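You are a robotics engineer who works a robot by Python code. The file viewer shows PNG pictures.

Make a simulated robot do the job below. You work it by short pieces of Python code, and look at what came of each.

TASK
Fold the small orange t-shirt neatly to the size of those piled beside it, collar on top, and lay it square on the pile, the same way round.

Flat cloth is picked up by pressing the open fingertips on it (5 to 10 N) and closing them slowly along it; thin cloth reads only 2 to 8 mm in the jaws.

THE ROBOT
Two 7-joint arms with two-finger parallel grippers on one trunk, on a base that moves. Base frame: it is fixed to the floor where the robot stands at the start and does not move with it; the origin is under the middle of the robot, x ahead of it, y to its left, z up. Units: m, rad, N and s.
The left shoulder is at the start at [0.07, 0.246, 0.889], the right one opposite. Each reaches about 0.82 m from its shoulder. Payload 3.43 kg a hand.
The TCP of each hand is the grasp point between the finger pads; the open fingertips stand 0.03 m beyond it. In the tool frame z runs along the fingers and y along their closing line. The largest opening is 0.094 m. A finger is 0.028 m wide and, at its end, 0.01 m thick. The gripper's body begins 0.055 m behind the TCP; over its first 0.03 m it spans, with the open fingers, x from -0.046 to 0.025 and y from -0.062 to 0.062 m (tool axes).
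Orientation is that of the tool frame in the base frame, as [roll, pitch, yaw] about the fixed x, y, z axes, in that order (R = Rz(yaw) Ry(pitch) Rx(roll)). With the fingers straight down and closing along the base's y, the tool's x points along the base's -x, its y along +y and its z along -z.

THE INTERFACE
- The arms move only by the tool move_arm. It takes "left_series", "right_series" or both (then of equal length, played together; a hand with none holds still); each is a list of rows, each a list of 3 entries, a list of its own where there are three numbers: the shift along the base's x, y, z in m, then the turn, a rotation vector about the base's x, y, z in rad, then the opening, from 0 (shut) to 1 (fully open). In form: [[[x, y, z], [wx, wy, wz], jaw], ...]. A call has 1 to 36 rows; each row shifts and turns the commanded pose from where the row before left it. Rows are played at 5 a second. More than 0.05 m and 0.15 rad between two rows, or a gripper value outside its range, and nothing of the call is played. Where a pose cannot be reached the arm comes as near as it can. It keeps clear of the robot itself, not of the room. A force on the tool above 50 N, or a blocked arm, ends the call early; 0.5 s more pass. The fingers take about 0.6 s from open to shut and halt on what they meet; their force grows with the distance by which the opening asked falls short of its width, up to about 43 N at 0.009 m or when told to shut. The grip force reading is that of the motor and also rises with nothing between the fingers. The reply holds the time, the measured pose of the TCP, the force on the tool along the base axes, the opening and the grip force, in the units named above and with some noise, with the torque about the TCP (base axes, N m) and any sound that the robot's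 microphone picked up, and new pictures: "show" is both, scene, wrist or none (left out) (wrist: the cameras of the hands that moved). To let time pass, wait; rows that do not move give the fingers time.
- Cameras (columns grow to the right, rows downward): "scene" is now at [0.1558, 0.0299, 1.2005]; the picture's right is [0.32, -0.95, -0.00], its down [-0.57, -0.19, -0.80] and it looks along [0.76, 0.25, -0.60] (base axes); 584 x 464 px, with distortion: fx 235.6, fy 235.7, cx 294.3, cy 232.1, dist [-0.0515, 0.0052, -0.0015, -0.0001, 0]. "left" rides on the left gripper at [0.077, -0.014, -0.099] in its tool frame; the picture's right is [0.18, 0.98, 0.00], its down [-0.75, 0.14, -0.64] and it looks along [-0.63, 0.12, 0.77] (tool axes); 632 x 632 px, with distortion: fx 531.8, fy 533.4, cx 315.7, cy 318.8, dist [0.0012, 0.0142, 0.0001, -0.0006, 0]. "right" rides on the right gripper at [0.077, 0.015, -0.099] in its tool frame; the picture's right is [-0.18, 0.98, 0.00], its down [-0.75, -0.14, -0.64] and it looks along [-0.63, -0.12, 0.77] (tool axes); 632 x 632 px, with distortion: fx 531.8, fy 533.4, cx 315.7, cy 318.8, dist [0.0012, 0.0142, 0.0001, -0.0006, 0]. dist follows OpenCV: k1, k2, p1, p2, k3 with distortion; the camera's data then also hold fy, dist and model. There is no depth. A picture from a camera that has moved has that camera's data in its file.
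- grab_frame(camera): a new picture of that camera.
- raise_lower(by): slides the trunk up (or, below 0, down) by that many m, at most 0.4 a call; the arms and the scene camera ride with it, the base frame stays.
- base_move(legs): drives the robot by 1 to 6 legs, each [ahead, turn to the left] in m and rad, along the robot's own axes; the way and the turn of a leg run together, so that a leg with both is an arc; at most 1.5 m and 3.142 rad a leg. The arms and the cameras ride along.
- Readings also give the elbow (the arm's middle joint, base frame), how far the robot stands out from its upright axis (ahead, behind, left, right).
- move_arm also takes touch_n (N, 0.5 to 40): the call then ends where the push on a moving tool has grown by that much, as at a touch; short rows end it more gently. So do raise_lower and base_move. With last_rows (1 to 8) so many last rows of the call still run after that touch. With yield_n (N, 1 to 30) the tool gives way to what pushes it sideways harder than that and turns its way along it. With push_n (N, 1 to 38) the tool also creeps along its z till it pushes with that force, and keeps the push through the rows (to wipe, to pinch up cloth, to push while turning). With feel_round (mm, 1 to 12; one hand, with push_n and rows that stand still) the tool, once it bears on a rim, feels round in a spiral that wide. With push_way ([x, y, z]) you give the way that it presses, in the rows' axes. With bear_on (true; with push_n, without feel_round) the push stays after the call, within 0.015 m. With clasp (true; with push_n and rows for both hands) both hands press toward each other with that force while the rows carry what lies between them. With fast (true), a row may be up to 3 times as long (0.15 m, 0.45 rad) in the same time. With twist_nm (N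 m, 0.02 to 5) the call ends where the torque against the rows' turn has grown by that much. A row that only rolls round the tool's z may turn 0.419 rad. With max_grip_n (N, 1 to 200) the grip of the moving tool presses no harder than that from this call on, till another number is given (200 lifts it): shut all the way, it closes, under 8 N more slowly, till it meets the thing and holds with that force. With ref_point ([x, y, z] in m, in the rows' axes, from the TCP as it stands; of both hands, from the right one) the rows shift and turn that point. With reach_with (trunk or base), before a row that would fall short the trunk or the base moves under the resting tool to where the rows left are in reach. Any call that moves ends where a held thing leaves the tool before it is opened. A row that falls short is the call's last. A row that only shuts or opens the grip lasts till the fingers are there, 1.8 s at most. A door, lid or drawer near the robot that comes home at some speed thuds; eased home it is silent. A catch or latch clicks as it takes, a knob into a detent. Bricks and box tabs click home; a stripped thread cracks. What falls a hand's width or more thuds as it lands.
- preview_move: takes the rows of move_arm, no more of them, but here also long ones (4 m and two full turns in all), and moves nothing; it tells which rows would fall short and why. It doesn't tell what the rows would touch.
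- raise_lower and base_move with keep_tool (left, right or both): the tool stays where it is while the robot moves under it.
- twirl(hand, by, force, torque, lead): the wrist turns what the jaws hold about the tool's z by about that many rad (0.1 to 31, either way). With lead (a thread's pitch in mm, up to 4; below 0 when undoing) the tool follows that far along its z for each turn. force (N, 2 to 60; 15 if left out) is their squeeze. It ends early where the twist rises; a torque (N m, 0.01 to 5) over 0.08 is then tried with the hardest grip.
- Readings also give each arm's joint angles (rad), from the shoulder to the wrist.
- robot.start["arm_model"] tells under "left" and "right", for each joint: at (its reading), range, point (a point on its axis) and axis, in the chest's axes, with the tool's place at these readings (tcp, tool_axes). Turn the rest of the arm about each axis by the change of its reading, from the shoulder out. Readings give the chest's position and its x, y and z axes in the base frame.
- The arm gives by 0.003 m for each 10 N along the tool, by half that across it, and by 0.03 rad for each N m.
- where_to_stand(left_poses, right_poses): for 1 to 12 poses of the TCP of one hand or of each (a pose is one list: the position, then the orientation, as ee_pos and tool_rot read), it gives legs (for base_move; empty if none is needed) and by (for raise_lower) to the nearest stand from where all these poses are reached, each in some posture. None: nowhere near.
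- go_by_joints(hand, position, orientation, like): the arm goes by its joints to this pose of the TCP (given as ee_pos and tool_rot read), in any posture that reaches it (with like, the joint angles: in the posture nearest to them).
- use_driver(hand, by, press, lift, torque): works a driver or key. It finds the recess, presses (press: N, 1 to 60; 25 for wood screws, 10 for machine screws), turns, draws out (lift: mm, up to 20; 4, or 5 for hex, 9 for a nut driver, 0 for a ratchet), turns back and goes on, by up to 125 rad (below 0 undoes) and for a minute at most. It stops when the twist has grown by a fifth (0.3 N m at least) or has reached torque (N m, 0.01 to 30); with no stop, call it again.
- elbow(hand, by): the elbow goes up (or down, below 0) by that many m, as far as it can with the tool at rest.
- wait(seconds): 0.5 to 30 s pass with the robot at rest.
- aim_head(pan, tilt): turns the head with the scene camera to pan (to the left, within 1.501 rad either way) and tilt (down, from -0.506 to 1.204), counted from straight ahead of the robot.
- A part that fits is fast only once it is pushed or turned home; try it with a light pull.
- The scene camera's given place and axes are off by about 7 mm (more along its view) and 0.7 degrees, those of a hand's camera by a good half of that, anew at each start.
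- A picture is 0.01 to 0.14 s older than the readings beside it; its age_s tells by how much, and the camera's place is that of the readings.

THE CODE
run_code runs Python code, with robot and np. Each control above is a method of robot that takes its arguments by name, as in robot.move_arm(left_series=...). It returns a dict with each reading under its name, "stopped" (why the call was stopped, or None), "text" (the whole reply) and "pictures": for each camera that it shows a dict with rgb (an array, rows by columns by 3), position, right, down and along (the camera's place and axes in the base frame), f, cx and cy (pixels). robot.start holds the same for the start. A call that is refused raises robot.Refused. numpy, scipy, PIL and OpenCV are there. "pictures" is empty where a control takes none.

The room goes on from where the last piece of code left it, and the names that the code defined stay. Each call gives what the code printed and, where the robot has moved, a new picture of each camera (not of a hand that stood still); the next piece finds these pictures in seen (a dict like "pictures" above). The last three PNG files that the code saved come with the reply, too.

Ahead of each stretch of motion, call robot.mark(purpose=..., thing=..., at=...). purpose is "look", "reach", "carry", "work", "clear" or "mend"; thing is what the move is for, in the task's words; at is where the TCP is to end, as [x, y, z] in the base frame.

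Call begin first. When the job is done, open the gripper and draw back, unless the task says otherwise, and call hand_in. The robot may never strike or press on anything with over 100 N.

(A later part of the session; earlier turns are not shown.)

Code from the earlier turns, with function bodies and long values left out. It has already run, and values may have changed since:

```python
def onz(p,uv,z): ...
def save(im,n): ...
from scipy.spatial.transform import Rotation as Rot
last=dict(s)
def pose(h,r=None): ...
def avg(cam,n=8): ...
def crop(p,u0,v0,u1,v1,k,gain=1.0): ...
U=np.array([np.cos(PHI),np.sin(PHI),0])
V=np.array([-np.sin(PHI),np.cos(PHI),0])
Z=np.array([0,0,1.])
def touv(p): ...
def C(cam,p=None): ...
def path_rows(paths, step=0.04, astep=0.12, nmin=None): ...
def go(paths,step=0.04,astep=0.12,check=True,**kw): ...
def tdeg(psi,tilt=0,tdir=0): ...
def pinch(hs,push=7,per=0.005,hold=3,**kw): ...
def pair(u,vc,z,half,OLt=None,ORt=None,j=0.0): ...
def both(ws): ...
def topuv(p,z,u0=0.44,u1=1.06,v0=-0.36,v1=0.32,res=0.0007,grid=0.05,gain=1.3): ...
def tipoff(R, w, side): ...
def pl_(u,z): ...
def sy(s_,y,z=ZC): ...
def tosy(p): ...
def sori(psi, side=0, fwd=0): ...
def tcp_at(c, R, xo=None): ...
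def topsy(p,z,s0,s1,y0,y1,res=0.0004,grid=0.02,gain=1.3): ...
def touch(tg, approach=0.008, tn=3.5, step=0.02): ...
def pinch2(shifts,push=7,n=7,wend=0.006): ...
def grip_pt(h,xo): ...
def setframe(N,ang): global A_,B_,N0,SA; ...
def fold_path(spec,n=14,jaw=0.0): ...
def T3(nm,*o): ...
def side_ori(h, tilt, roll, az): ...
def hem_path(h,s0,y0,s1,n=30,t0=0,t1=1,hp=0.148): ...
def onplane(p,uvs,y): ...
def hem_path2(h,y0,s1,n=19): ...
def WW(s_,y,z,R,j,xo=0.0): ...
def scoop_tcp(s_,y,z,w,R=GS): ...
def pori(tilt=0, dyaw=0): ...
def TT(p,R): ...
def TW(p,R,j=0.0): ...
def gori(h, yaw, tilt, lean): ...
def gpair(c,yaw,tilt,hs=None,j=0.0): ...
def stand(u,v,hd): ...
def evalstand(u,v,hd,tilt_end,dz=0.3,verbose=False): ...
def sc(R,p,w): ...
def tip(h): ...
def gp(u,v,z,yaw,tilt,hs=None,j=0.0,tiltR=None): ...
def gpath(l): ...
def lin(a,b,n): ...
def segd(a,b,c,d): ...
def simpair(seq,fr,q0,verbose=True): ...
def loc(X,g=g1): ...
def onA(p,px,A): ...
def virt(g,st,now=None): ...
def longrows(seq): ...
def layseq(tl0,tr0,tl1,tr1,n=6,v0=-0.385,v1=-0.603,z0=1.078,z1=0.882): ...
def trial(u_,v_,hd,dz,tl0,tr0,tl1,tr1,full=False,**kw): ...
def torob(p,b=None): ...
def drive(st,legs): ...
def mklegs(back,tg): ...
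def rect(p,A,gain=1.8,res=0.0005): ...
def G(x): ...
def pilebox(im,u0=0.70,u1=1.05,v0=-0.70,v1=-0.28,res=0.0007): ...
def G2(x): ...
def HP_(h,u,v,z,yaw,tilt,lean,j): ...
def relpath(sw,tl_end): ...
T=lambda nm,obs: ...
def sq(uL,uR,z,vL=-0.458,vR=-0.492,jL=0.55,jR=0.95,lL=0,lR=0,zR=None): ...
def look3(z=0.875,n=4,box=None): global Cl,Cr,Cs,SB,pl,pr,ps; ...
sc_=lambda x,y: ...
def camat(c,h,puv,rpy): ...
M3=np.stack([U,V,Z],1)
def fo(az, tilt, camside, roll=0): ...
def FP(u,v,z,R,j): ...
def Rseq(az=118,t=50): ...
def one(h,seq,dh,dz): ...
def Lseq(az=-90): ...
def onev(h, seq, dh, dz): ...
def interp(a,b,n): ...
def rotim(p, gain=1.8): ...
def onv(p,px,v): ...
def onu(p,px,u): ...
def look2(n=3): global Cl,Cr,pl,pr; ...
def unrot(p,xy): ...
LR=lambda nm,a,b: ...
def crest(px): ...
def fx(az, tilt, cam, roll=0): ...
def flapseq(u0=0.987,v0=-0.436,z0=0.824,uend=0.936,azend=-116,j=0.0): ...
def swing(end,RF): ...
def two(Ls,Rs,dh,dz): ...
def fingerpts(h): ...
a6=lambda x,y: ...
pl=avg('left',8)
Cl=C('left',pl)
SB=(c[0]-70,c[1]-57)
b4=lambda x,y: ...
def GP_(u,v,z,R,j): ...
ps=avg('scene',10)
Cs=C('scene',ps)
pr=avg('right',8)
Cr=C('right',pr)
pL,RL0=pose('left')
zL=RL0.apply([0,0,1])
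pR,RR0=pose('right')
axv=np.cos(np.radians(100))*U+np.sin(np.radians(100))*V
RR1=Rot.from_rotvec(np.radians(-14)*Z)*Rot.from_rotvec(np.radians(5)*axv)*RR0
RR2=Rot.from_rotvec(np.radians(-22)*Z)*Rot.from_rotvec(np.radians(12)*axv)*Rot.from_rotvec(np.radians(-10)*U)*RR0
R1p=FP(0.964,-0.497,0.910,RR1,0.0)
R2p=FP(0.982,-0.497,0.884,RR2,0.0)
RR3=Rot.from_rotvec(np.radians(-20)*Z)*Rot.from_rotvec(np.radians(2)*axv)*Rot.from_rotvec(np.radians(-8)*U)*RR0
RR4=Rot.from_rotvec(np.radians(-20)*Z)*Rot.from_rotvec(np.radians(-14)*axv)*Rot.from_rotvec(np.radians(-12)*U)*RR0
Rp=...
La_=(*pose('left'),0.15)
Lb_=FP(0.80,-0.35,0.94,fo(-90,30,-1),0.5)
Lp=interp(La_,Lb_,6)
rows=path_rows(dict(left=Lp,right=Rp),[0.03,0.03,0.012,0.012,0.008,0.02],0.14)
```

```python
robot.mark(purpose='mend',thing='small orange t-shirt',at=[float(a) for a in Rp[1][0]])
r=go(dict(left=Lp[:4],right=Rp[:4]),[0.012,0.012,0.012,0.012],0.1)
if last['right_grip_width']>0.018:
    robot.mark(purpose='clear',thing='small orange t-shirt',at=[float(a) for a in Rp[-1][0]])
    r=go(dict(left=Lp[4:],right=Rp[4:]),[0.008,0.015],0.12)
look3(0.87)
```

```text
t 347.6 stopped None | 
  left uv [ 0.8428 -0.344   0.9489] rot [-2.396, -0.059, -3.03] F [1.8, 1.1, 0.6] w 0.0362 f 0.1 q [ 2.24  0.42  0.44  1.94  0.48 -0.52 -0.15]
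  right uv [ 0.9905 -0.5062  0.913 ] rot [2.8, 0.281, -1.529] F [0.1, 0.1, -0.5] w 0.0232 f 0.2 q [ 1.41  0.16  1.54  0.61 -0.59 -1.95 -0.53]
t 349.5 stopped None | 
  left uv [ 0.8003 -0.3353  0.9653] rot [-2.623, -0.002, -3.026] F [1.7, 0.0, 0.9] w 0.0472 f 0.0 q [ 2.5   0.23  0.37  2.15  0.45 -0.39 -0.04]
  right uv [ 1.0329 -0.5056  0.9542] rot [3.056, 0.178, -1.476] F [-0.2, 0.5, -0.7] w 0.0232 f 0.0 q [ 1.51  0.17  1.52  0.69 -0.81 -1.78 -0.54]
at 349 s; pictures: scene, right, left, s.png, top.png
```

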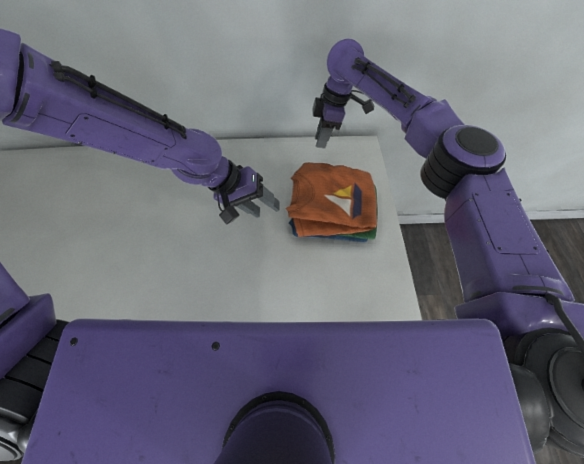

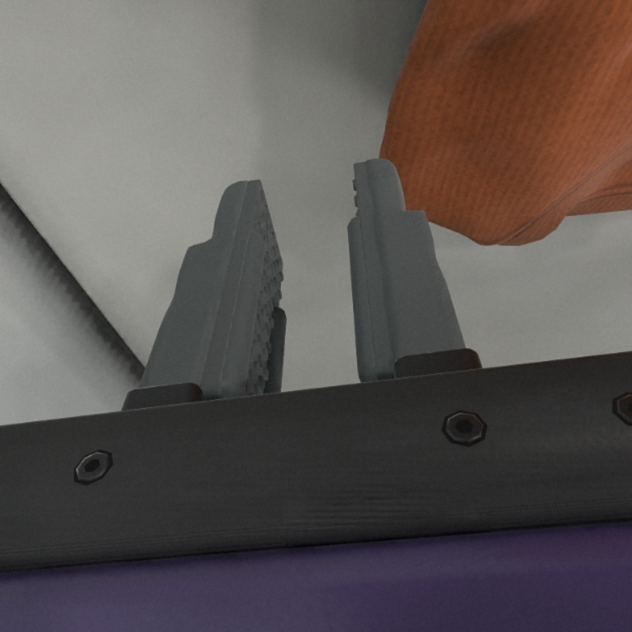

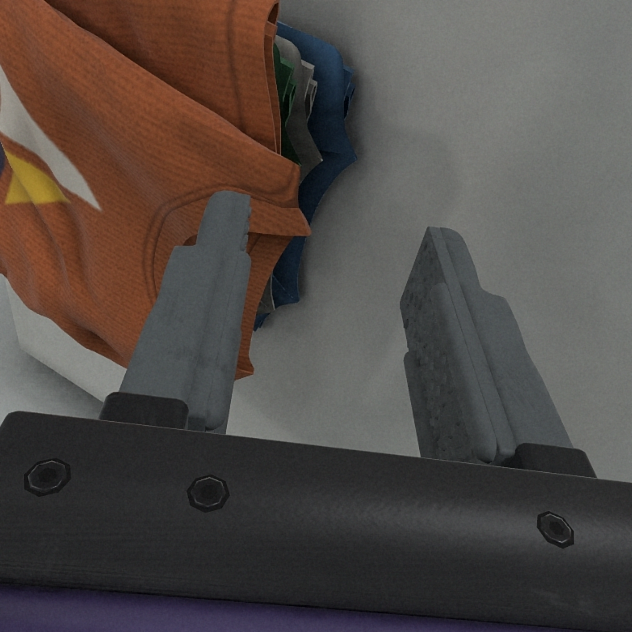

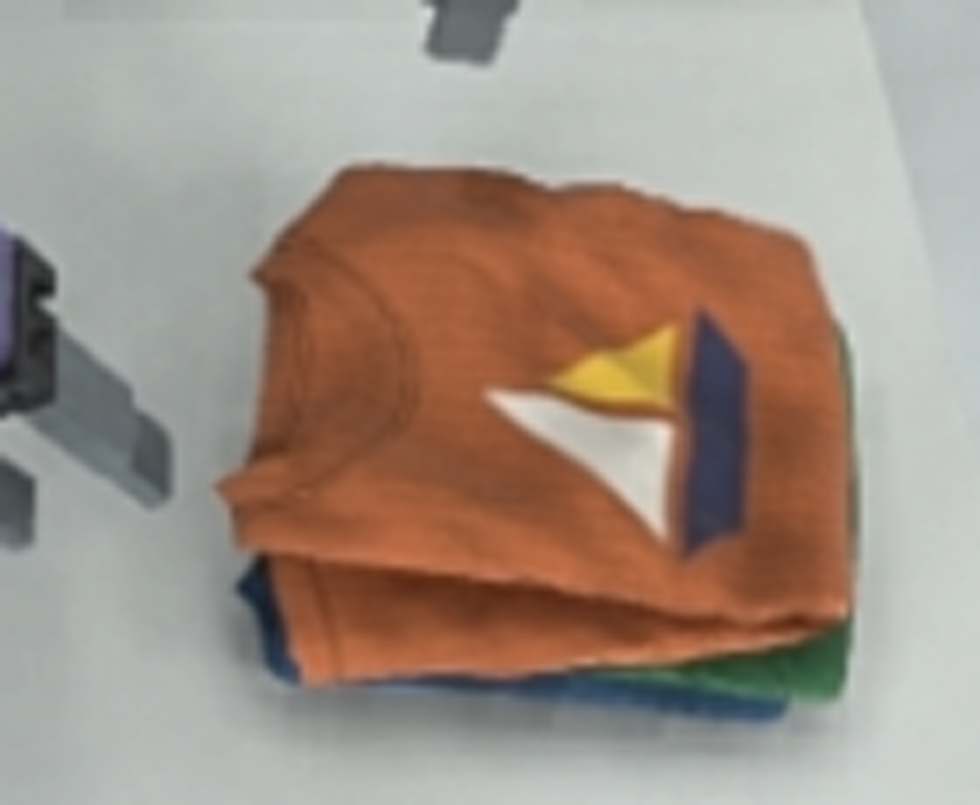

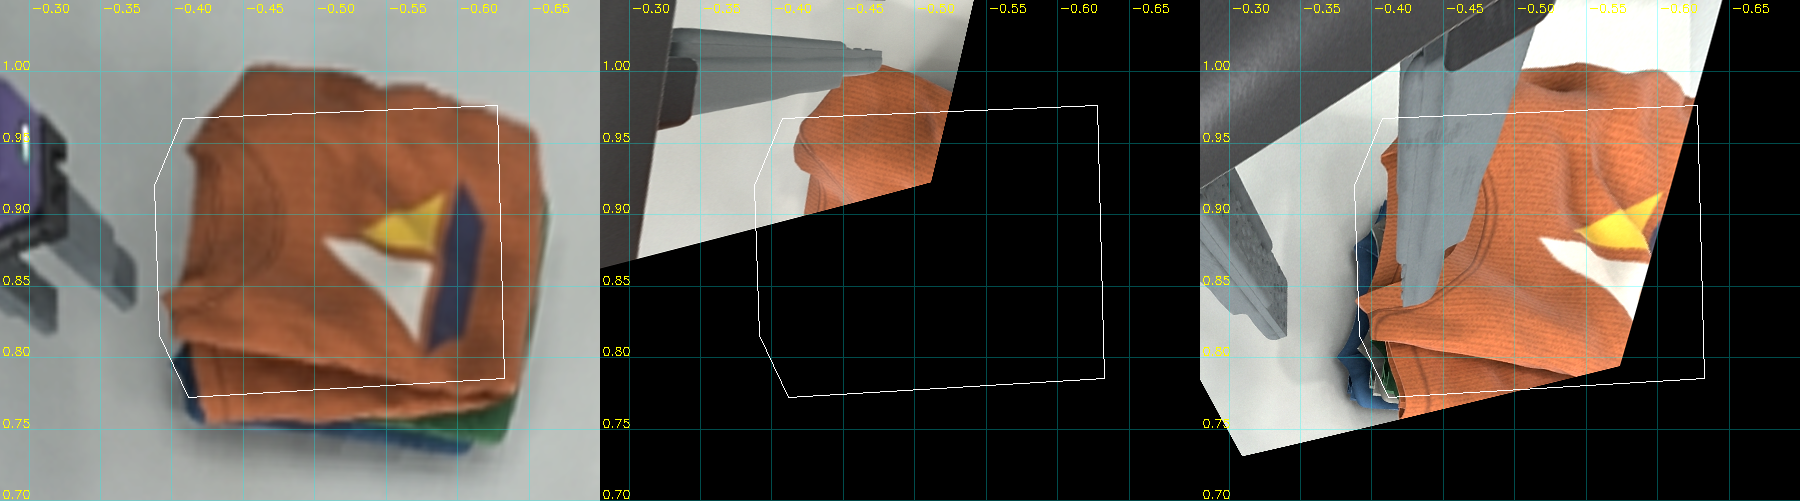

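```python
PC=np.array([0.8615,-0.551]);PA=80.0
def pf(a,n,c=None,ang=None):
    c=PC if c is None else np.array(c);t=np.radians(PA if ang is None else ang);return c+a*np.array([np.cos(t),np.sin(t)])+n*np.array([np.sin(t),-np.cos(t)])
def topf(p,c=None,ang=None):
    c=PC if c is None else np.array(c);t=np.radians(PA if ang is None else ang);d=np.array(p[:2])-c;return np.round([d@[np.cos(t),np.sin(t)],d@[np.sin(t),-np.cos(t)],*p[2:]],3)
def vice(nL,nR,z,c=None,ang=None,aL=0.042,aR=0.005,j=0.95,lL=4,lR=0):
    y=PA if ang is None else ang
    return dict(left=HP_('left',*pf(aL,nL,c,ang),z,y,0,lL,j),right=HP_('right',*pf(aR,nR,c,ang),z,y,0,lR,j))
for nm,px,z in[('blue neckN',(357,157),0.805),('blue neckF',(299,301),0.805),('grey neckN',(322,160),0.825),('green corner',(293,68),0.845),('hemN',(277,3),0.853),('shN',(300,165),0.866)]:print(nm,topf(touv(onz(Cl,[px],z)[0])))
for nm,px,z in[('greenNF',(838,698),0.848),('green near',(680,680),0.848),('blueNF',(785,720),0.805),('blue near',(500,695),0.805),('hemN',(305,686),0.853),('foldN',(845,618),0.872),('foldF',(805,238),0.88),('green fold',(857,480),0.852)]:print(nm,topf(touv(onz(Cs,[sc_(*px)],z)[0])))
seq=[vice(-0.15,0.155,0.92),vice(-0.148,0.152,0.828),vice(-0.118,0.118,0.826),vice(-0.115,0.115,0.826,(0.8785,-0.524),92.3)]
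rows=path_rows(gpath(seq),0.03,0.14);print(len(rows['left_series']),robot.preview_move(**rows)['text'][:400])
```

```text
blue neckN [ 0.142 -0.06   0.805]
blue neckF [0.145 0.046 0.805]
grey neckN [ 0.132 -0.059  0.825]
green corner [ 0.112 -0.098  0.845]
hemN [ 0.102 -0.12   0.853]
shN [ 0.139 -0.073  0.866]
greenNF [-0.107 -0.096  0.848]
green near [-0.044 -0.097  0.848]
blueNF [-0.098 -0.09   0.805]
blue near [ 0.023 -0.095  0.805]
hemN [ 0.104 -0.123  0.853]
foldN [-0.102 -0.073  0.872]
foldF [-0.084  0.104  0.88 ]
green fold [-0.114  0.003  0.852]
19 every row is in reach
at 349 s; pictures: scene
```

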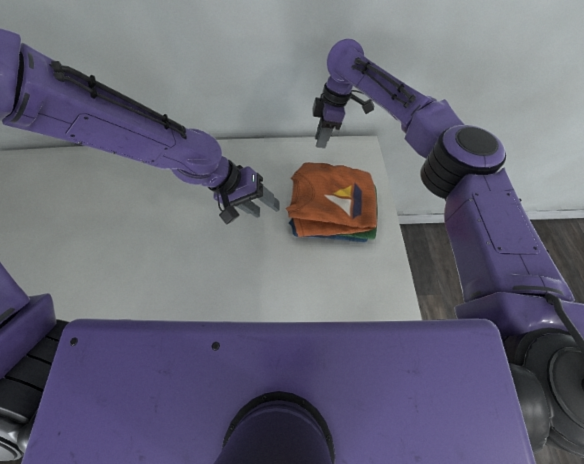

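```python
seq=[vice(-0.15,0.155,0.90),vice(-0.148,0.152,0.845),vice(-0.142,0.146,0.829),vice(-0.116,0.118,0.827)]
robot.mark(purpose='work',thing='small orange t-shirt',at=[float(a) for a in seq[-1]['right'][0]])
r=go(gpath(seq),[0.03,0.025,0.012,0.005],0.13)
look3(0.868)
```

```text
t 356.2 stopped None | 
  left uv [ 0.7506 -0.4883  0.8581] rot [3.14, 0.072, 3.089] F [-2.3, 1.2, 1.8] w 0.0894 f 0.4 q [ 1.94 -0.21  0.88  1.7  -1.05 -0.94  1.81]
  right uv [ 0.9784 -0.5673  0.8579] rot [3.14, 0.0, -0.061] F [4.1, -1.6, -0.5] w 0.0892 f 0.4 q [ 1.31  0.48  1.56  1.19 -1.25 -1.64 -1.78]
at 356 s; pictures: scene, right, left, s.png, top.png
```

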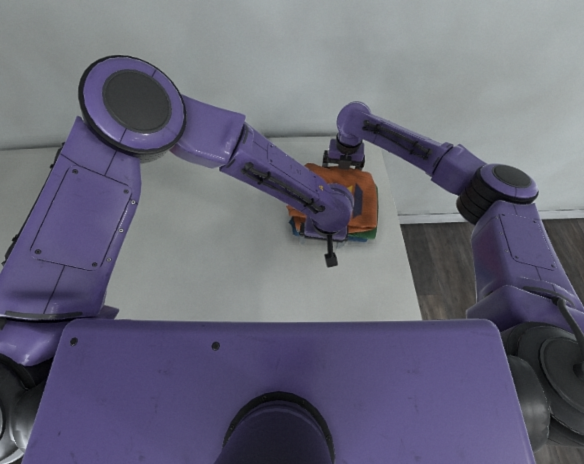

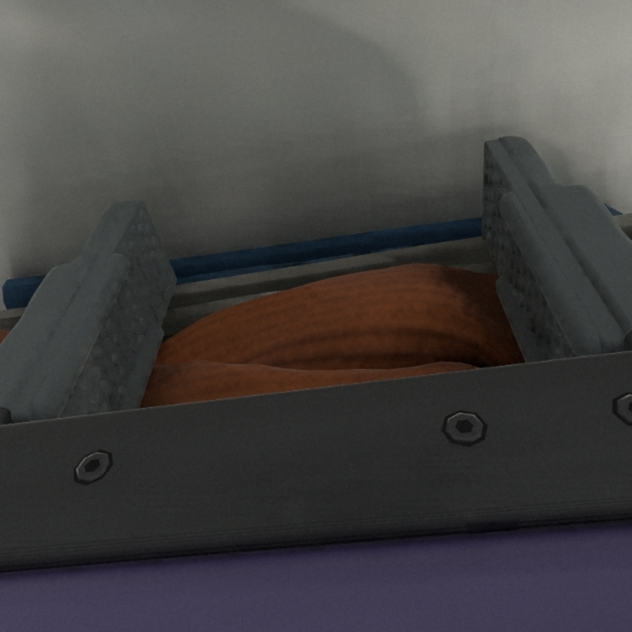

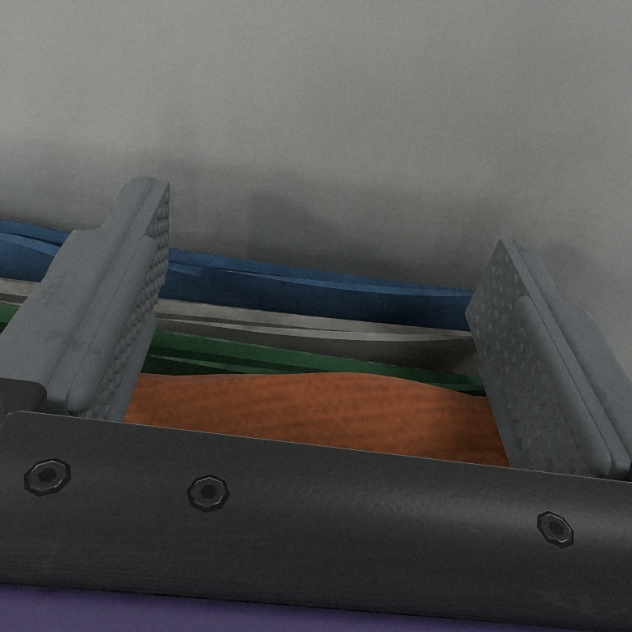

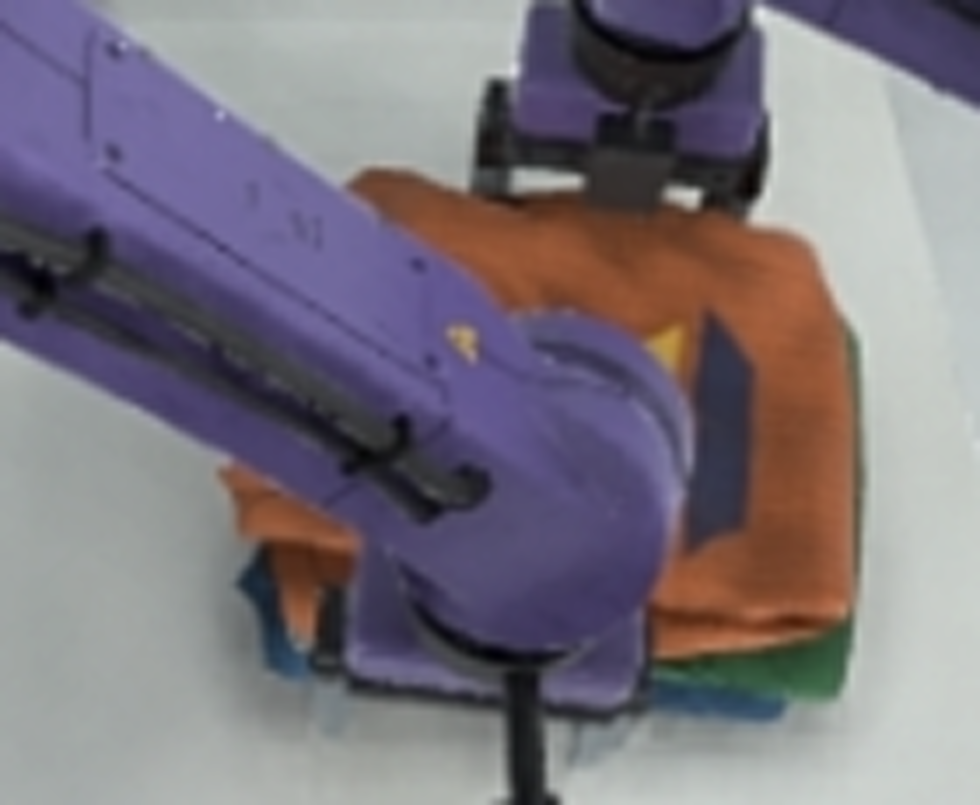

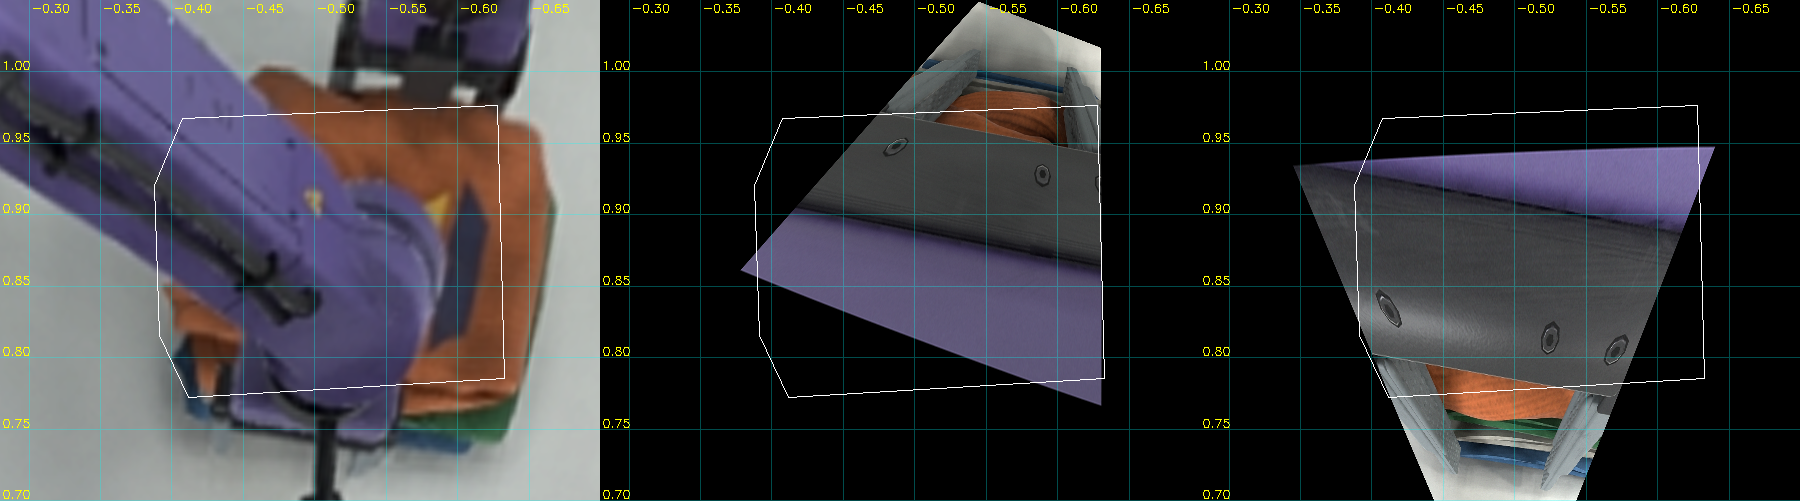

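```python
C1=np.array([0.876,-0.523]);A1_=92.5
seq=[vice(-0.116,0.118,0.827,PC+(C1-PC)*k,PA+(A1_-PA)*k) for k in np.linspace(0,1,9)[1:]]
robot.mark(purpose='mend',thing='pile',at=[float(a) for a in seq[-1]['right'][0]])
r=go(gpath(seq),0.012,0.13)
PC,PA=C1,A1_
look3(0.868)
```

```text
t 358.4 stopped None | 
  left uv [ 0.7564 -0.4861  0.8562] rot [-3.136, 0.065, -2.988] F [-3.2, -0.6, 0.2] w 0.0894 f 0.1 q [ 1.95 -0.22  0.85  1.68 -1.   -0.92  1.97]
  right uv [ 0.994  -0.5123  0.8571] rot [3.142, 0.007, 0.15] F [3.9, 0.5, -0.9] w 0.089 f 0.2 q [ 1.31  0.28  1.58  1.   -1.25 -1.66 -1.98]
at 359 s; pictures: scene, right, left, s.png, top.png
```

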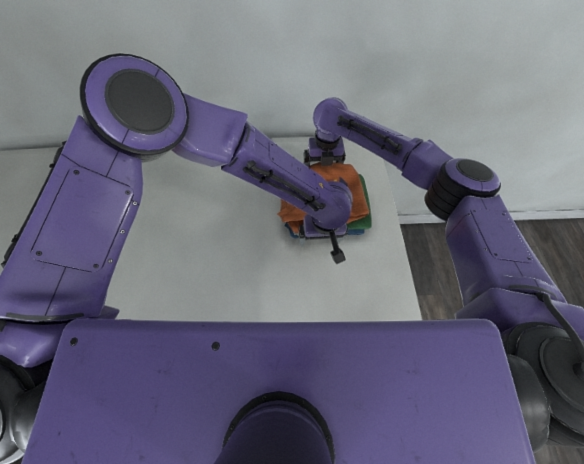

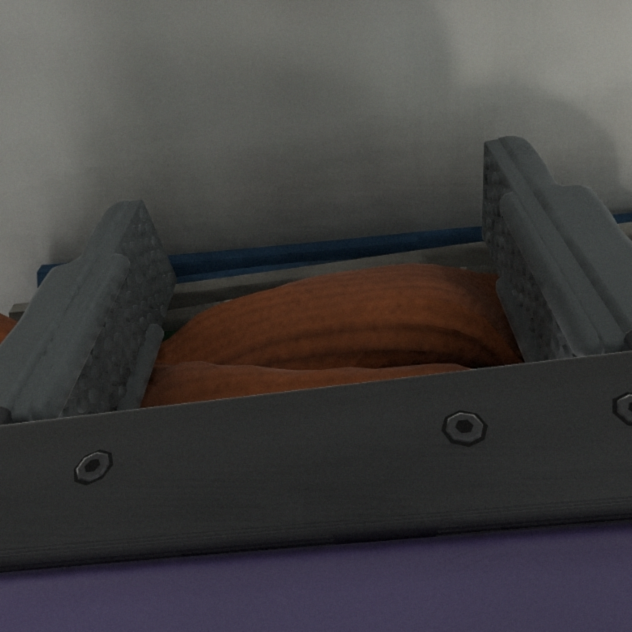

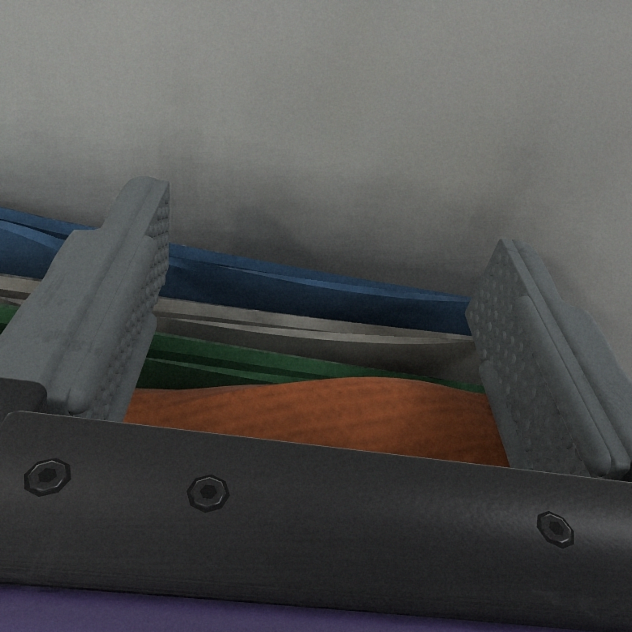

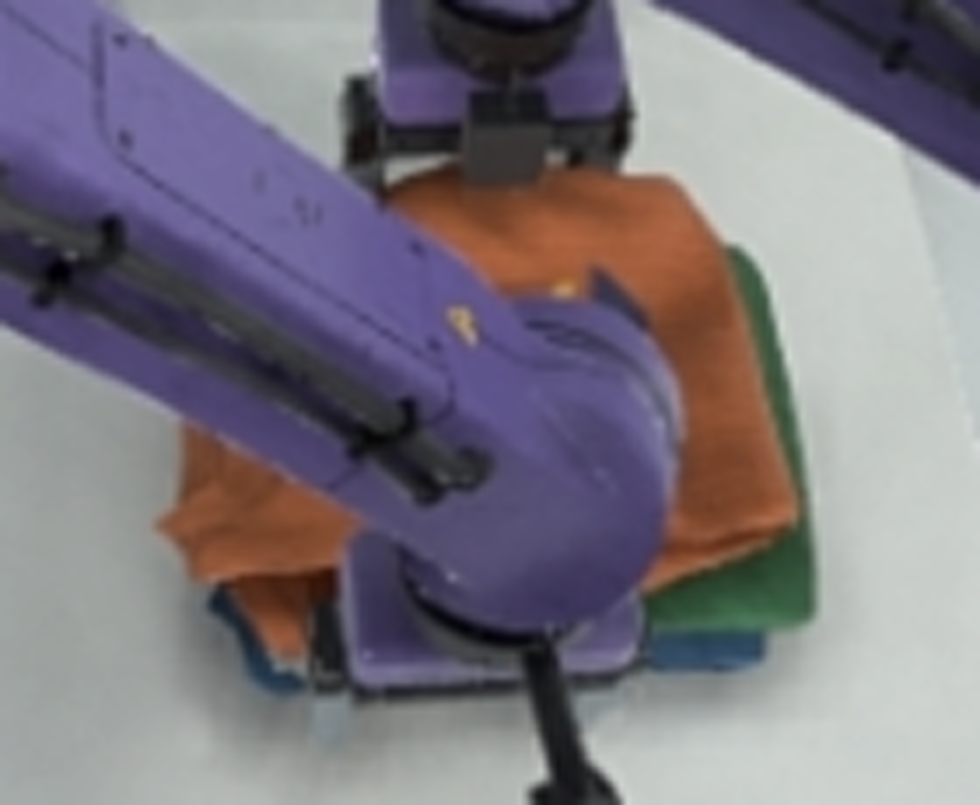

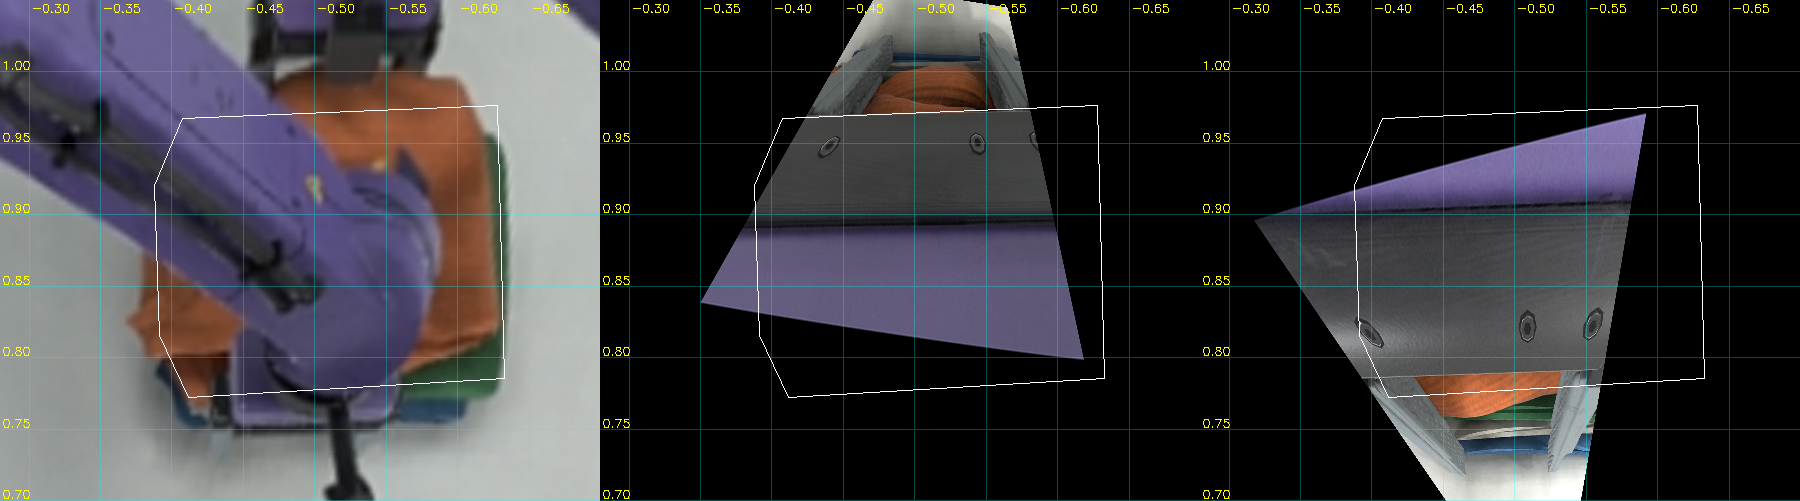

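```python
g1_=vice(-0.126,0.128,0.832);g2_=vice(-0.138,0.14,0.91,j=0.7)
g3_=dict(left=HP_('left',0.765,-0.36,0.965,92,12,4,0.4),right=HP_('right',0.99,-0.60,1.0,92,-8,0,0.4))
robot.mark(purpose='clear',thing='small orange t-shirt',at=[float(a) for a in g3_['right'][0]])
r=go(gpath([g1_,g2_,g3_]),[0.01,0.03,0.035],0.13)
look3(0.872)
```

```text
t 361.8 stopped None | 
  left uv [ 0.7638 -0.3545  0.9953] rot [-2.93, 0.073, -2.974] F [0.3, -0.1, 1.3] w 0.0373 f 0.1 q [ 2.3   0.5   0.89  2.24 -1.02 -0.92  1.77]
  right uv [ 0.9897 -0.6037  1.029 ] rot [-3.002, -0.004, 0.159] F [0.9, 1.4, -0.5] w 0.045 f 0.1 q [ 1.52  0.62  1.74  1.26 -0.89 -1.97 -1.94]
at 362 s; pictures: scene, right, left, s.png, top.png
```

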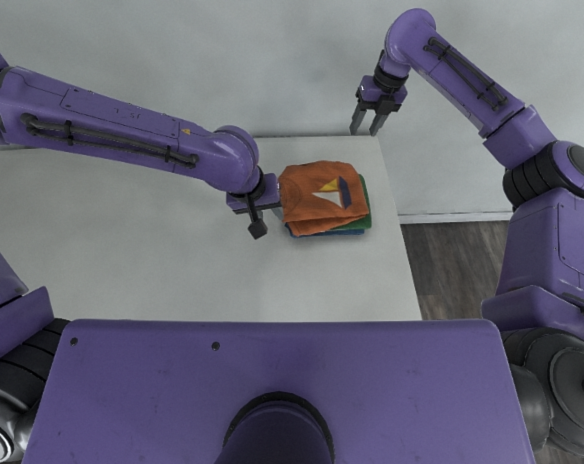

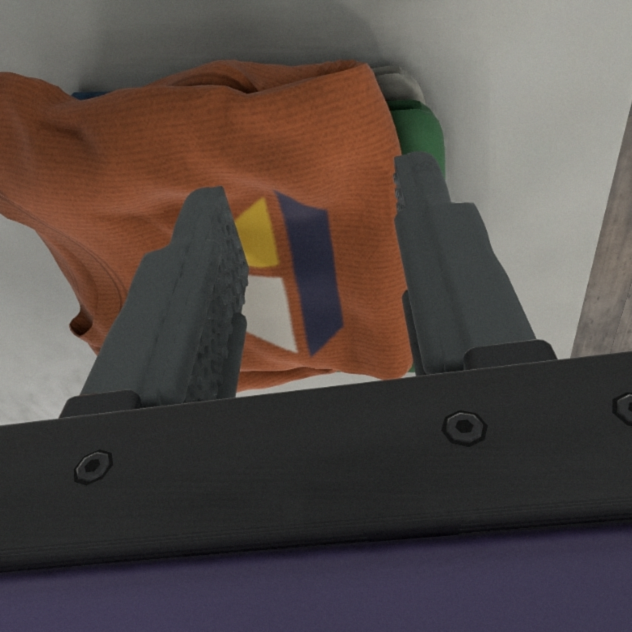

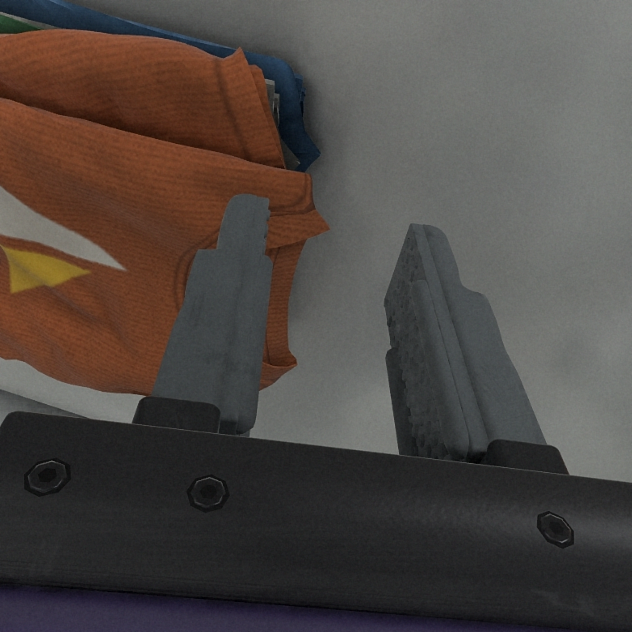

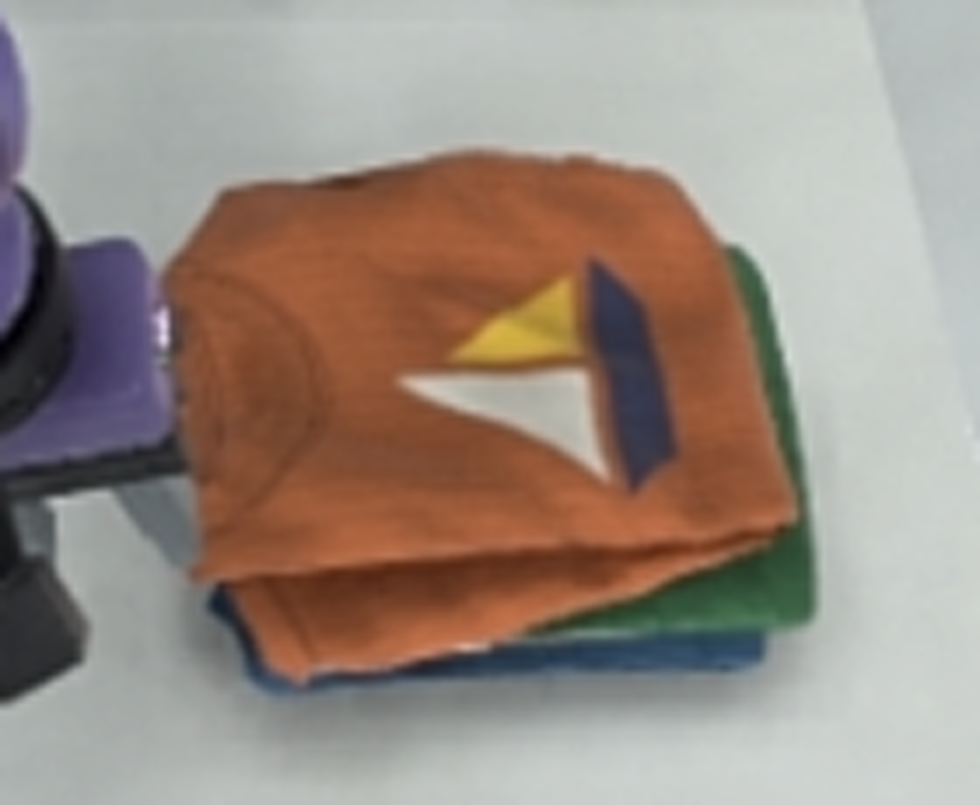

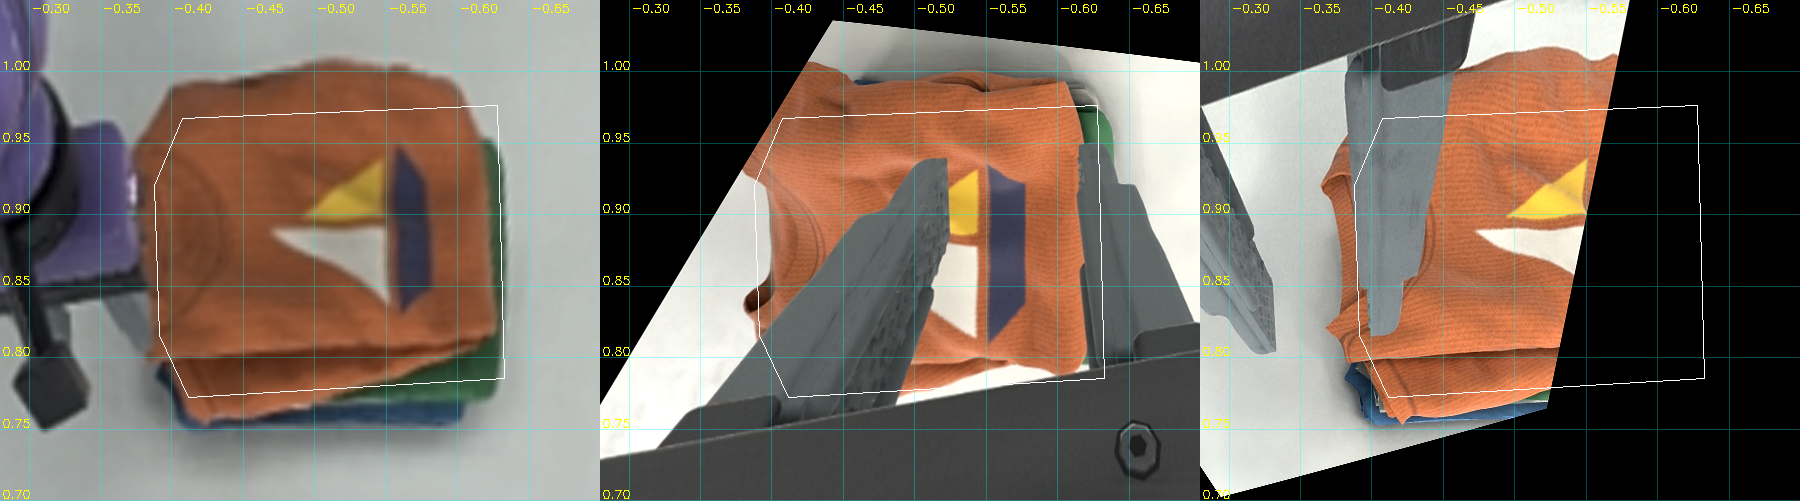

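```python
T('neckN',[(Cl,(329,229)),(Cr,(69,327))])
T('shN',[(Cl,(311,174)),(Cs,sc_(190,577))])
T('sailtip',[(Cl,(128,271)),(Cs,sc_(396,380))])
T('yel',[(Cl,(91,271)),(Cs,sc_(448,360))])
T('yel2',[(Cr,(265,196)),(Cs,sc_(574,275))])
T('hull',[(Cr,(275,190)),(Cs,sc_(592,257))])
T('hullN',[(Cr,(310,357)),(Cs,sc_(632,494))])
T('foldF',[(Cr,(368,64)),(Cs,sc_(672,175))])
T('foldN',[(Cr,(405,378)),(Cs,sc_(795,520))])
T('hemN',[(Cl,(240,48)),(Cs,sc_(303,683))])
T('bulge',[(Cr,(250,92)),(Cs,sc_(480,150))])
save(crop(pl,170,20,370,280,4,2.4),'l.png')
```

```text
neckN (array([ 0.829, -0.369,  0.86 ]), [array([-0., -0.]), array([-0., -0.])])
shN (array([ 0.803, -0.383,  0.862]), [array([0. , 1.8]), array([0.1, 0.3])])
sailtip (array([ 0.885, -0.47 ,  0.875]), [array([-0.4, -1. ]), array([-0.1, -0.2])])
yel (array([ 0.894, -0.492,  0.875]), [array([-0.3, -0.9]), array([-0.1, -0.1])])
yel2 (array([ 0.934, -0.548,  0.878]), [array([2.8, 0.8]), array([-0.5, -0.2])])
hull (array([ 0.94 , -0.556,  0.882]), [array([2.8, 0.8]), array([-0.5, -0.2])])
hullN (array([ 0.822, -0.557,  0.886]), [array([2.1, 0.7]), array([-0.5, -0.1])])
foldF (array([ 0.993, -0.604,  0.869]), [array([-3.4, -1. ]), array([0.5, 0.1])])
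foldN (array([ 0.807, -0.618,  0.889]), [array([2.8, 1.1]), array([-0.7, -0.1])])
hemN (array([ 0.76 , -0.426,  0.854]), [array([ 0.2, -0.4]), array([ 0. , -0.1])])
bulge (array([ 0.994, -0.532,  0.876]), [array([-39.6, -10.7]), array([5.5, 2.4])])
at 362 s; pictures: l.png
```

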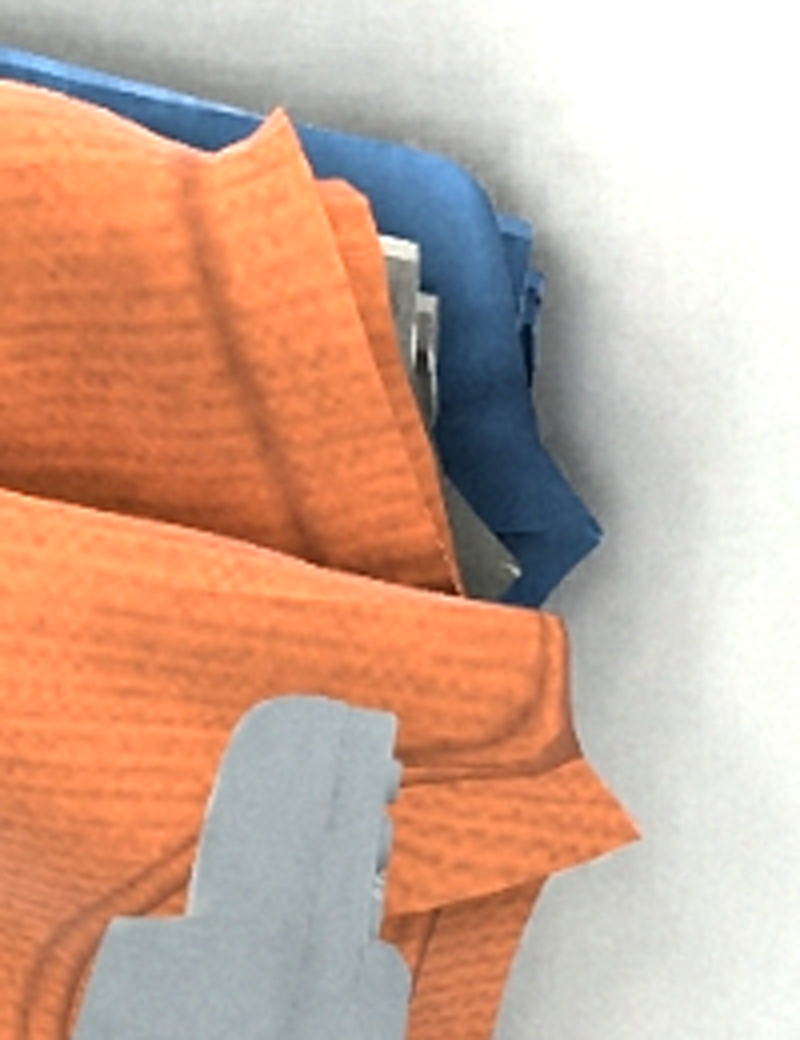

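```python
RN=fo(-90,60,-1);RPs=gori('right',92,0,0)
Lp=[FP(0.80,-0.335,0.905,fo(-90,42,-1),0.42),FP(0.821,-0.347,0.866,RN,0.42),FP(0.822,-0.394,0.866,RN,0.42)]
Rp=[FP(0.95,-0.592,0.95,RPs,0.15),FP(0.922,-0.584,0.912,RPs,0.0),FP(0.915,-0.583,0.893,RPs,0.0)]
robot.mark(purpose='reach',thing='small orange t-shirt',at=[float(a) for a in Lp[-1][0]])
r=go(dict(left=Lp,right=Rp),[0.03,0.02,0.009],0.13)
look2(4)
```

```text
t 365.2 stopped None | 
  left uv [ 0.822  -0.3684  0.8811] rot [-2.101, 0.0, -3.027] F [1.7, 0.3, 0.3] w 0.0373 f 0.0 q [ 1.31  0.89  1.25  1.88 -0.57 -0.46  0.26]
  right uv [ 0.9142 -0.5835  0.9227] rot [3.142, 0.0, 0.15] F [0.5, 0.6, -0.2] w 0.0 f 26.5 q [ 1.38  0.73  1.61  1.63 -1.16 -1.8  -1.75]
at 365 s; pictures: scene, right, left, lr.png
```

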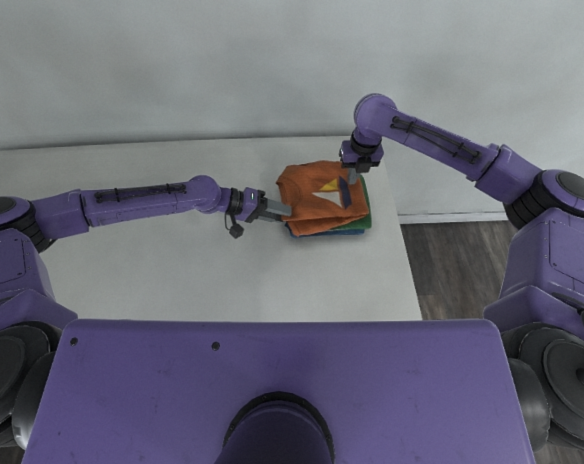

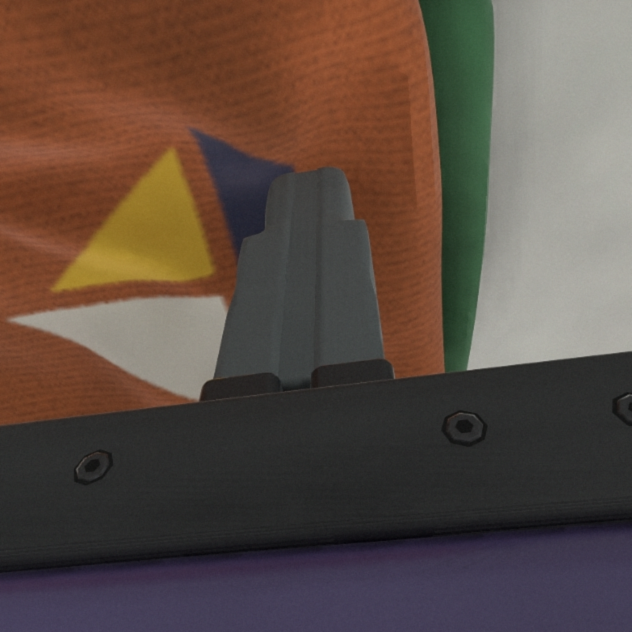

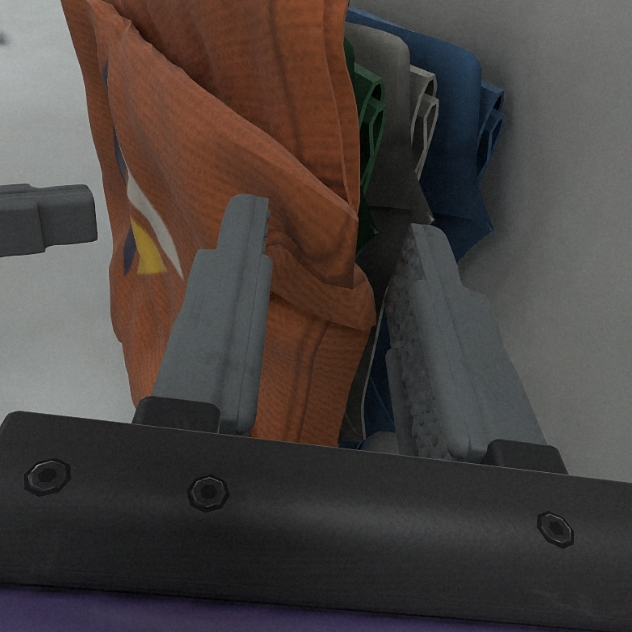

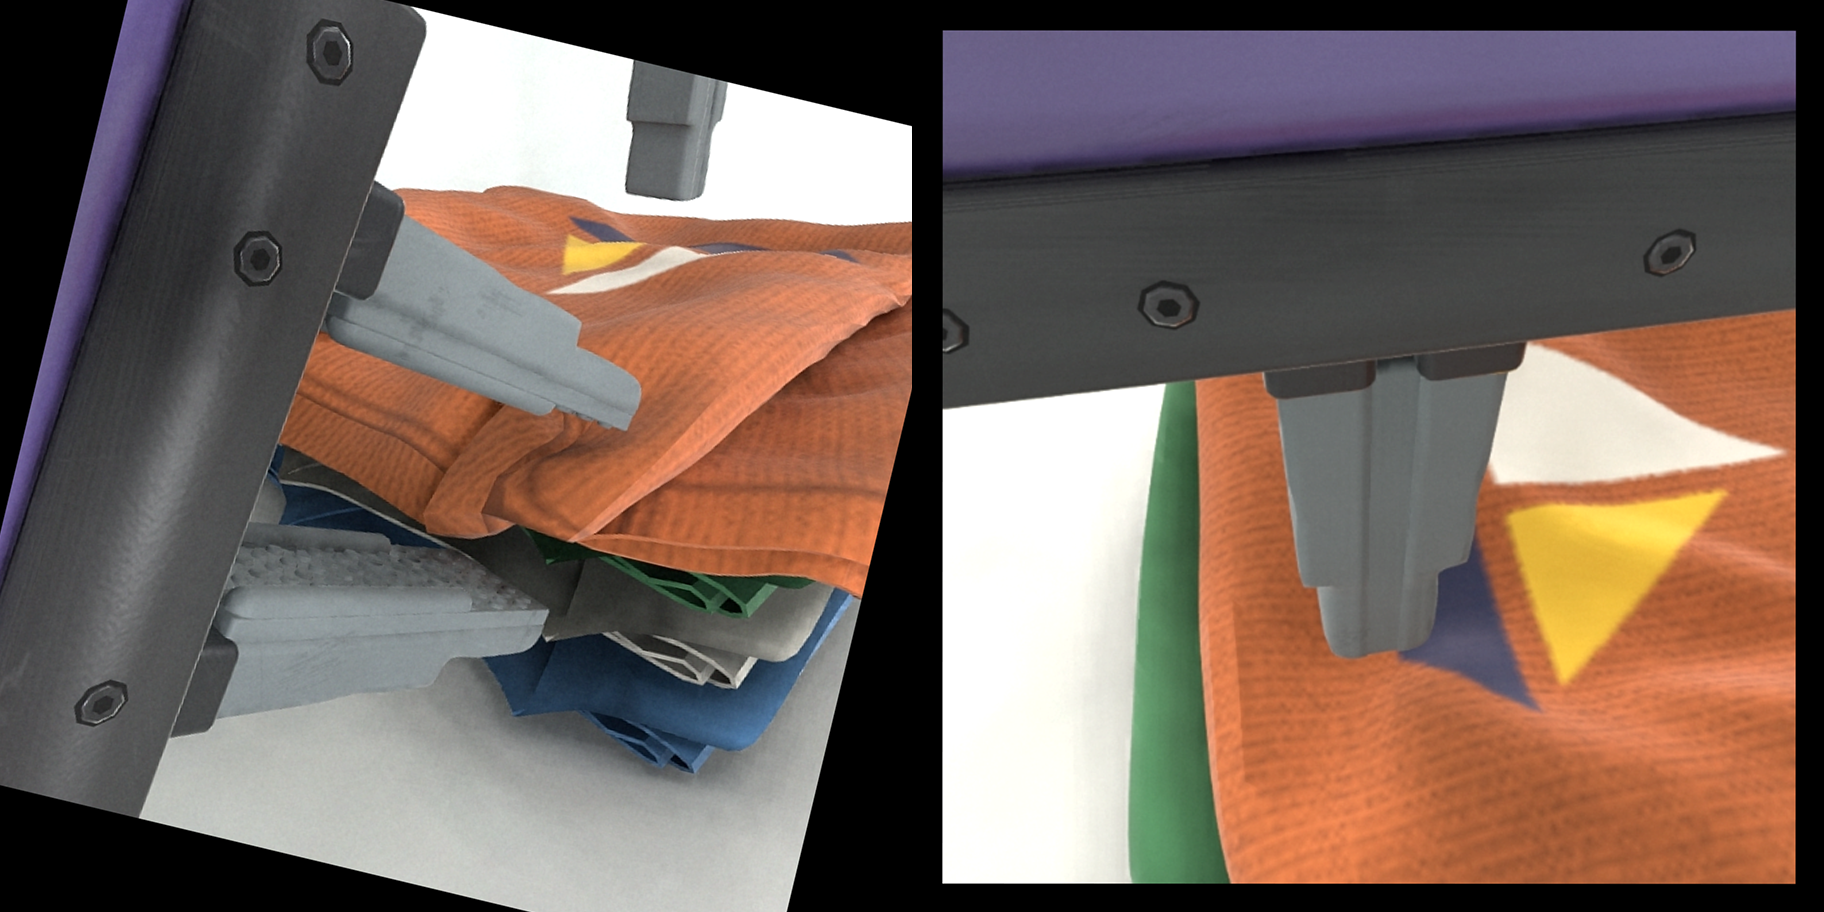

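```python
robot.mark(purpose='work',thing='small orange t-shirt',at=[float(a) for a in FP(0.915,-0.583,0.862,RPs,0.0)[0]])
r=go(dict(left=[FP(0.822,-0.394,0.868,RN,0.2),FP(0.822,-0.394,0.870,RN,0.0),FP(0.822,-0.394,0.871,RN,0.0)],right=[FP(0.915,-0.583,0.884,RPs,0.0),FP(0.915,-0.583,0.876,RPs,0.0),FP(0.915,-0.583,0.874,RPs,0.0)]),[0.004,0.003,0.001],0.13,max_grip_n=12)
r=go(dict(right=[FP(0.915,-0.583,0.855,RPs,0.0)]),0.002,0.13,touch_n=3)
print(touv(tip('right')))
look2(3)
```

```text
t 367.4 stopped None | 
  left uv [ 0.8222 -0.3677  0.8862] rot [-2.093, 0.0, -3.026] F [1.8, 0.2, 1.7] w 0.0035 f 18.3 q [ 1.31  0.9   1.26  1.89 -0.56 -0.47  0.25]
  right uv [ 0.9152 -0.5827  0.9039] rot [3.142, 0.0, 0.15] F [0.4, 0.6, 0.7] w 0.0 f 26.8 q [ 1.35  0.72  1.6   1.61 -1.2  -1.75 -1.78]
t 369.3 stopped stopped in row 7 (right hand): the force on the tool changed by as much as was asked; the commanded pose now lies on the row's line, as far along as the tool got | 
  left uv [ 0.8221 -0.3677  0.8861] rot [-2.091, 0.0, -3.027] F [2.0, 0.3, 2.0] w 0.0035 f 18.4 q [ 1.31  0.9   1.26  1.89 -0.56 -0.47  0.25]
  right uv [ 0.915  -0.5826  0.8973] rot [3.142, -0.002, 0.152] F [0.5, 0.0, 2.5] w 0.0 f 26.8 q [ 1.34  0.72  1.58  1.6  -1.22 -1.73 -1.79]
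[ 0.915  -0.5826  0.8673]
at 369 s; pictures: scene, right, left, lr.png
```

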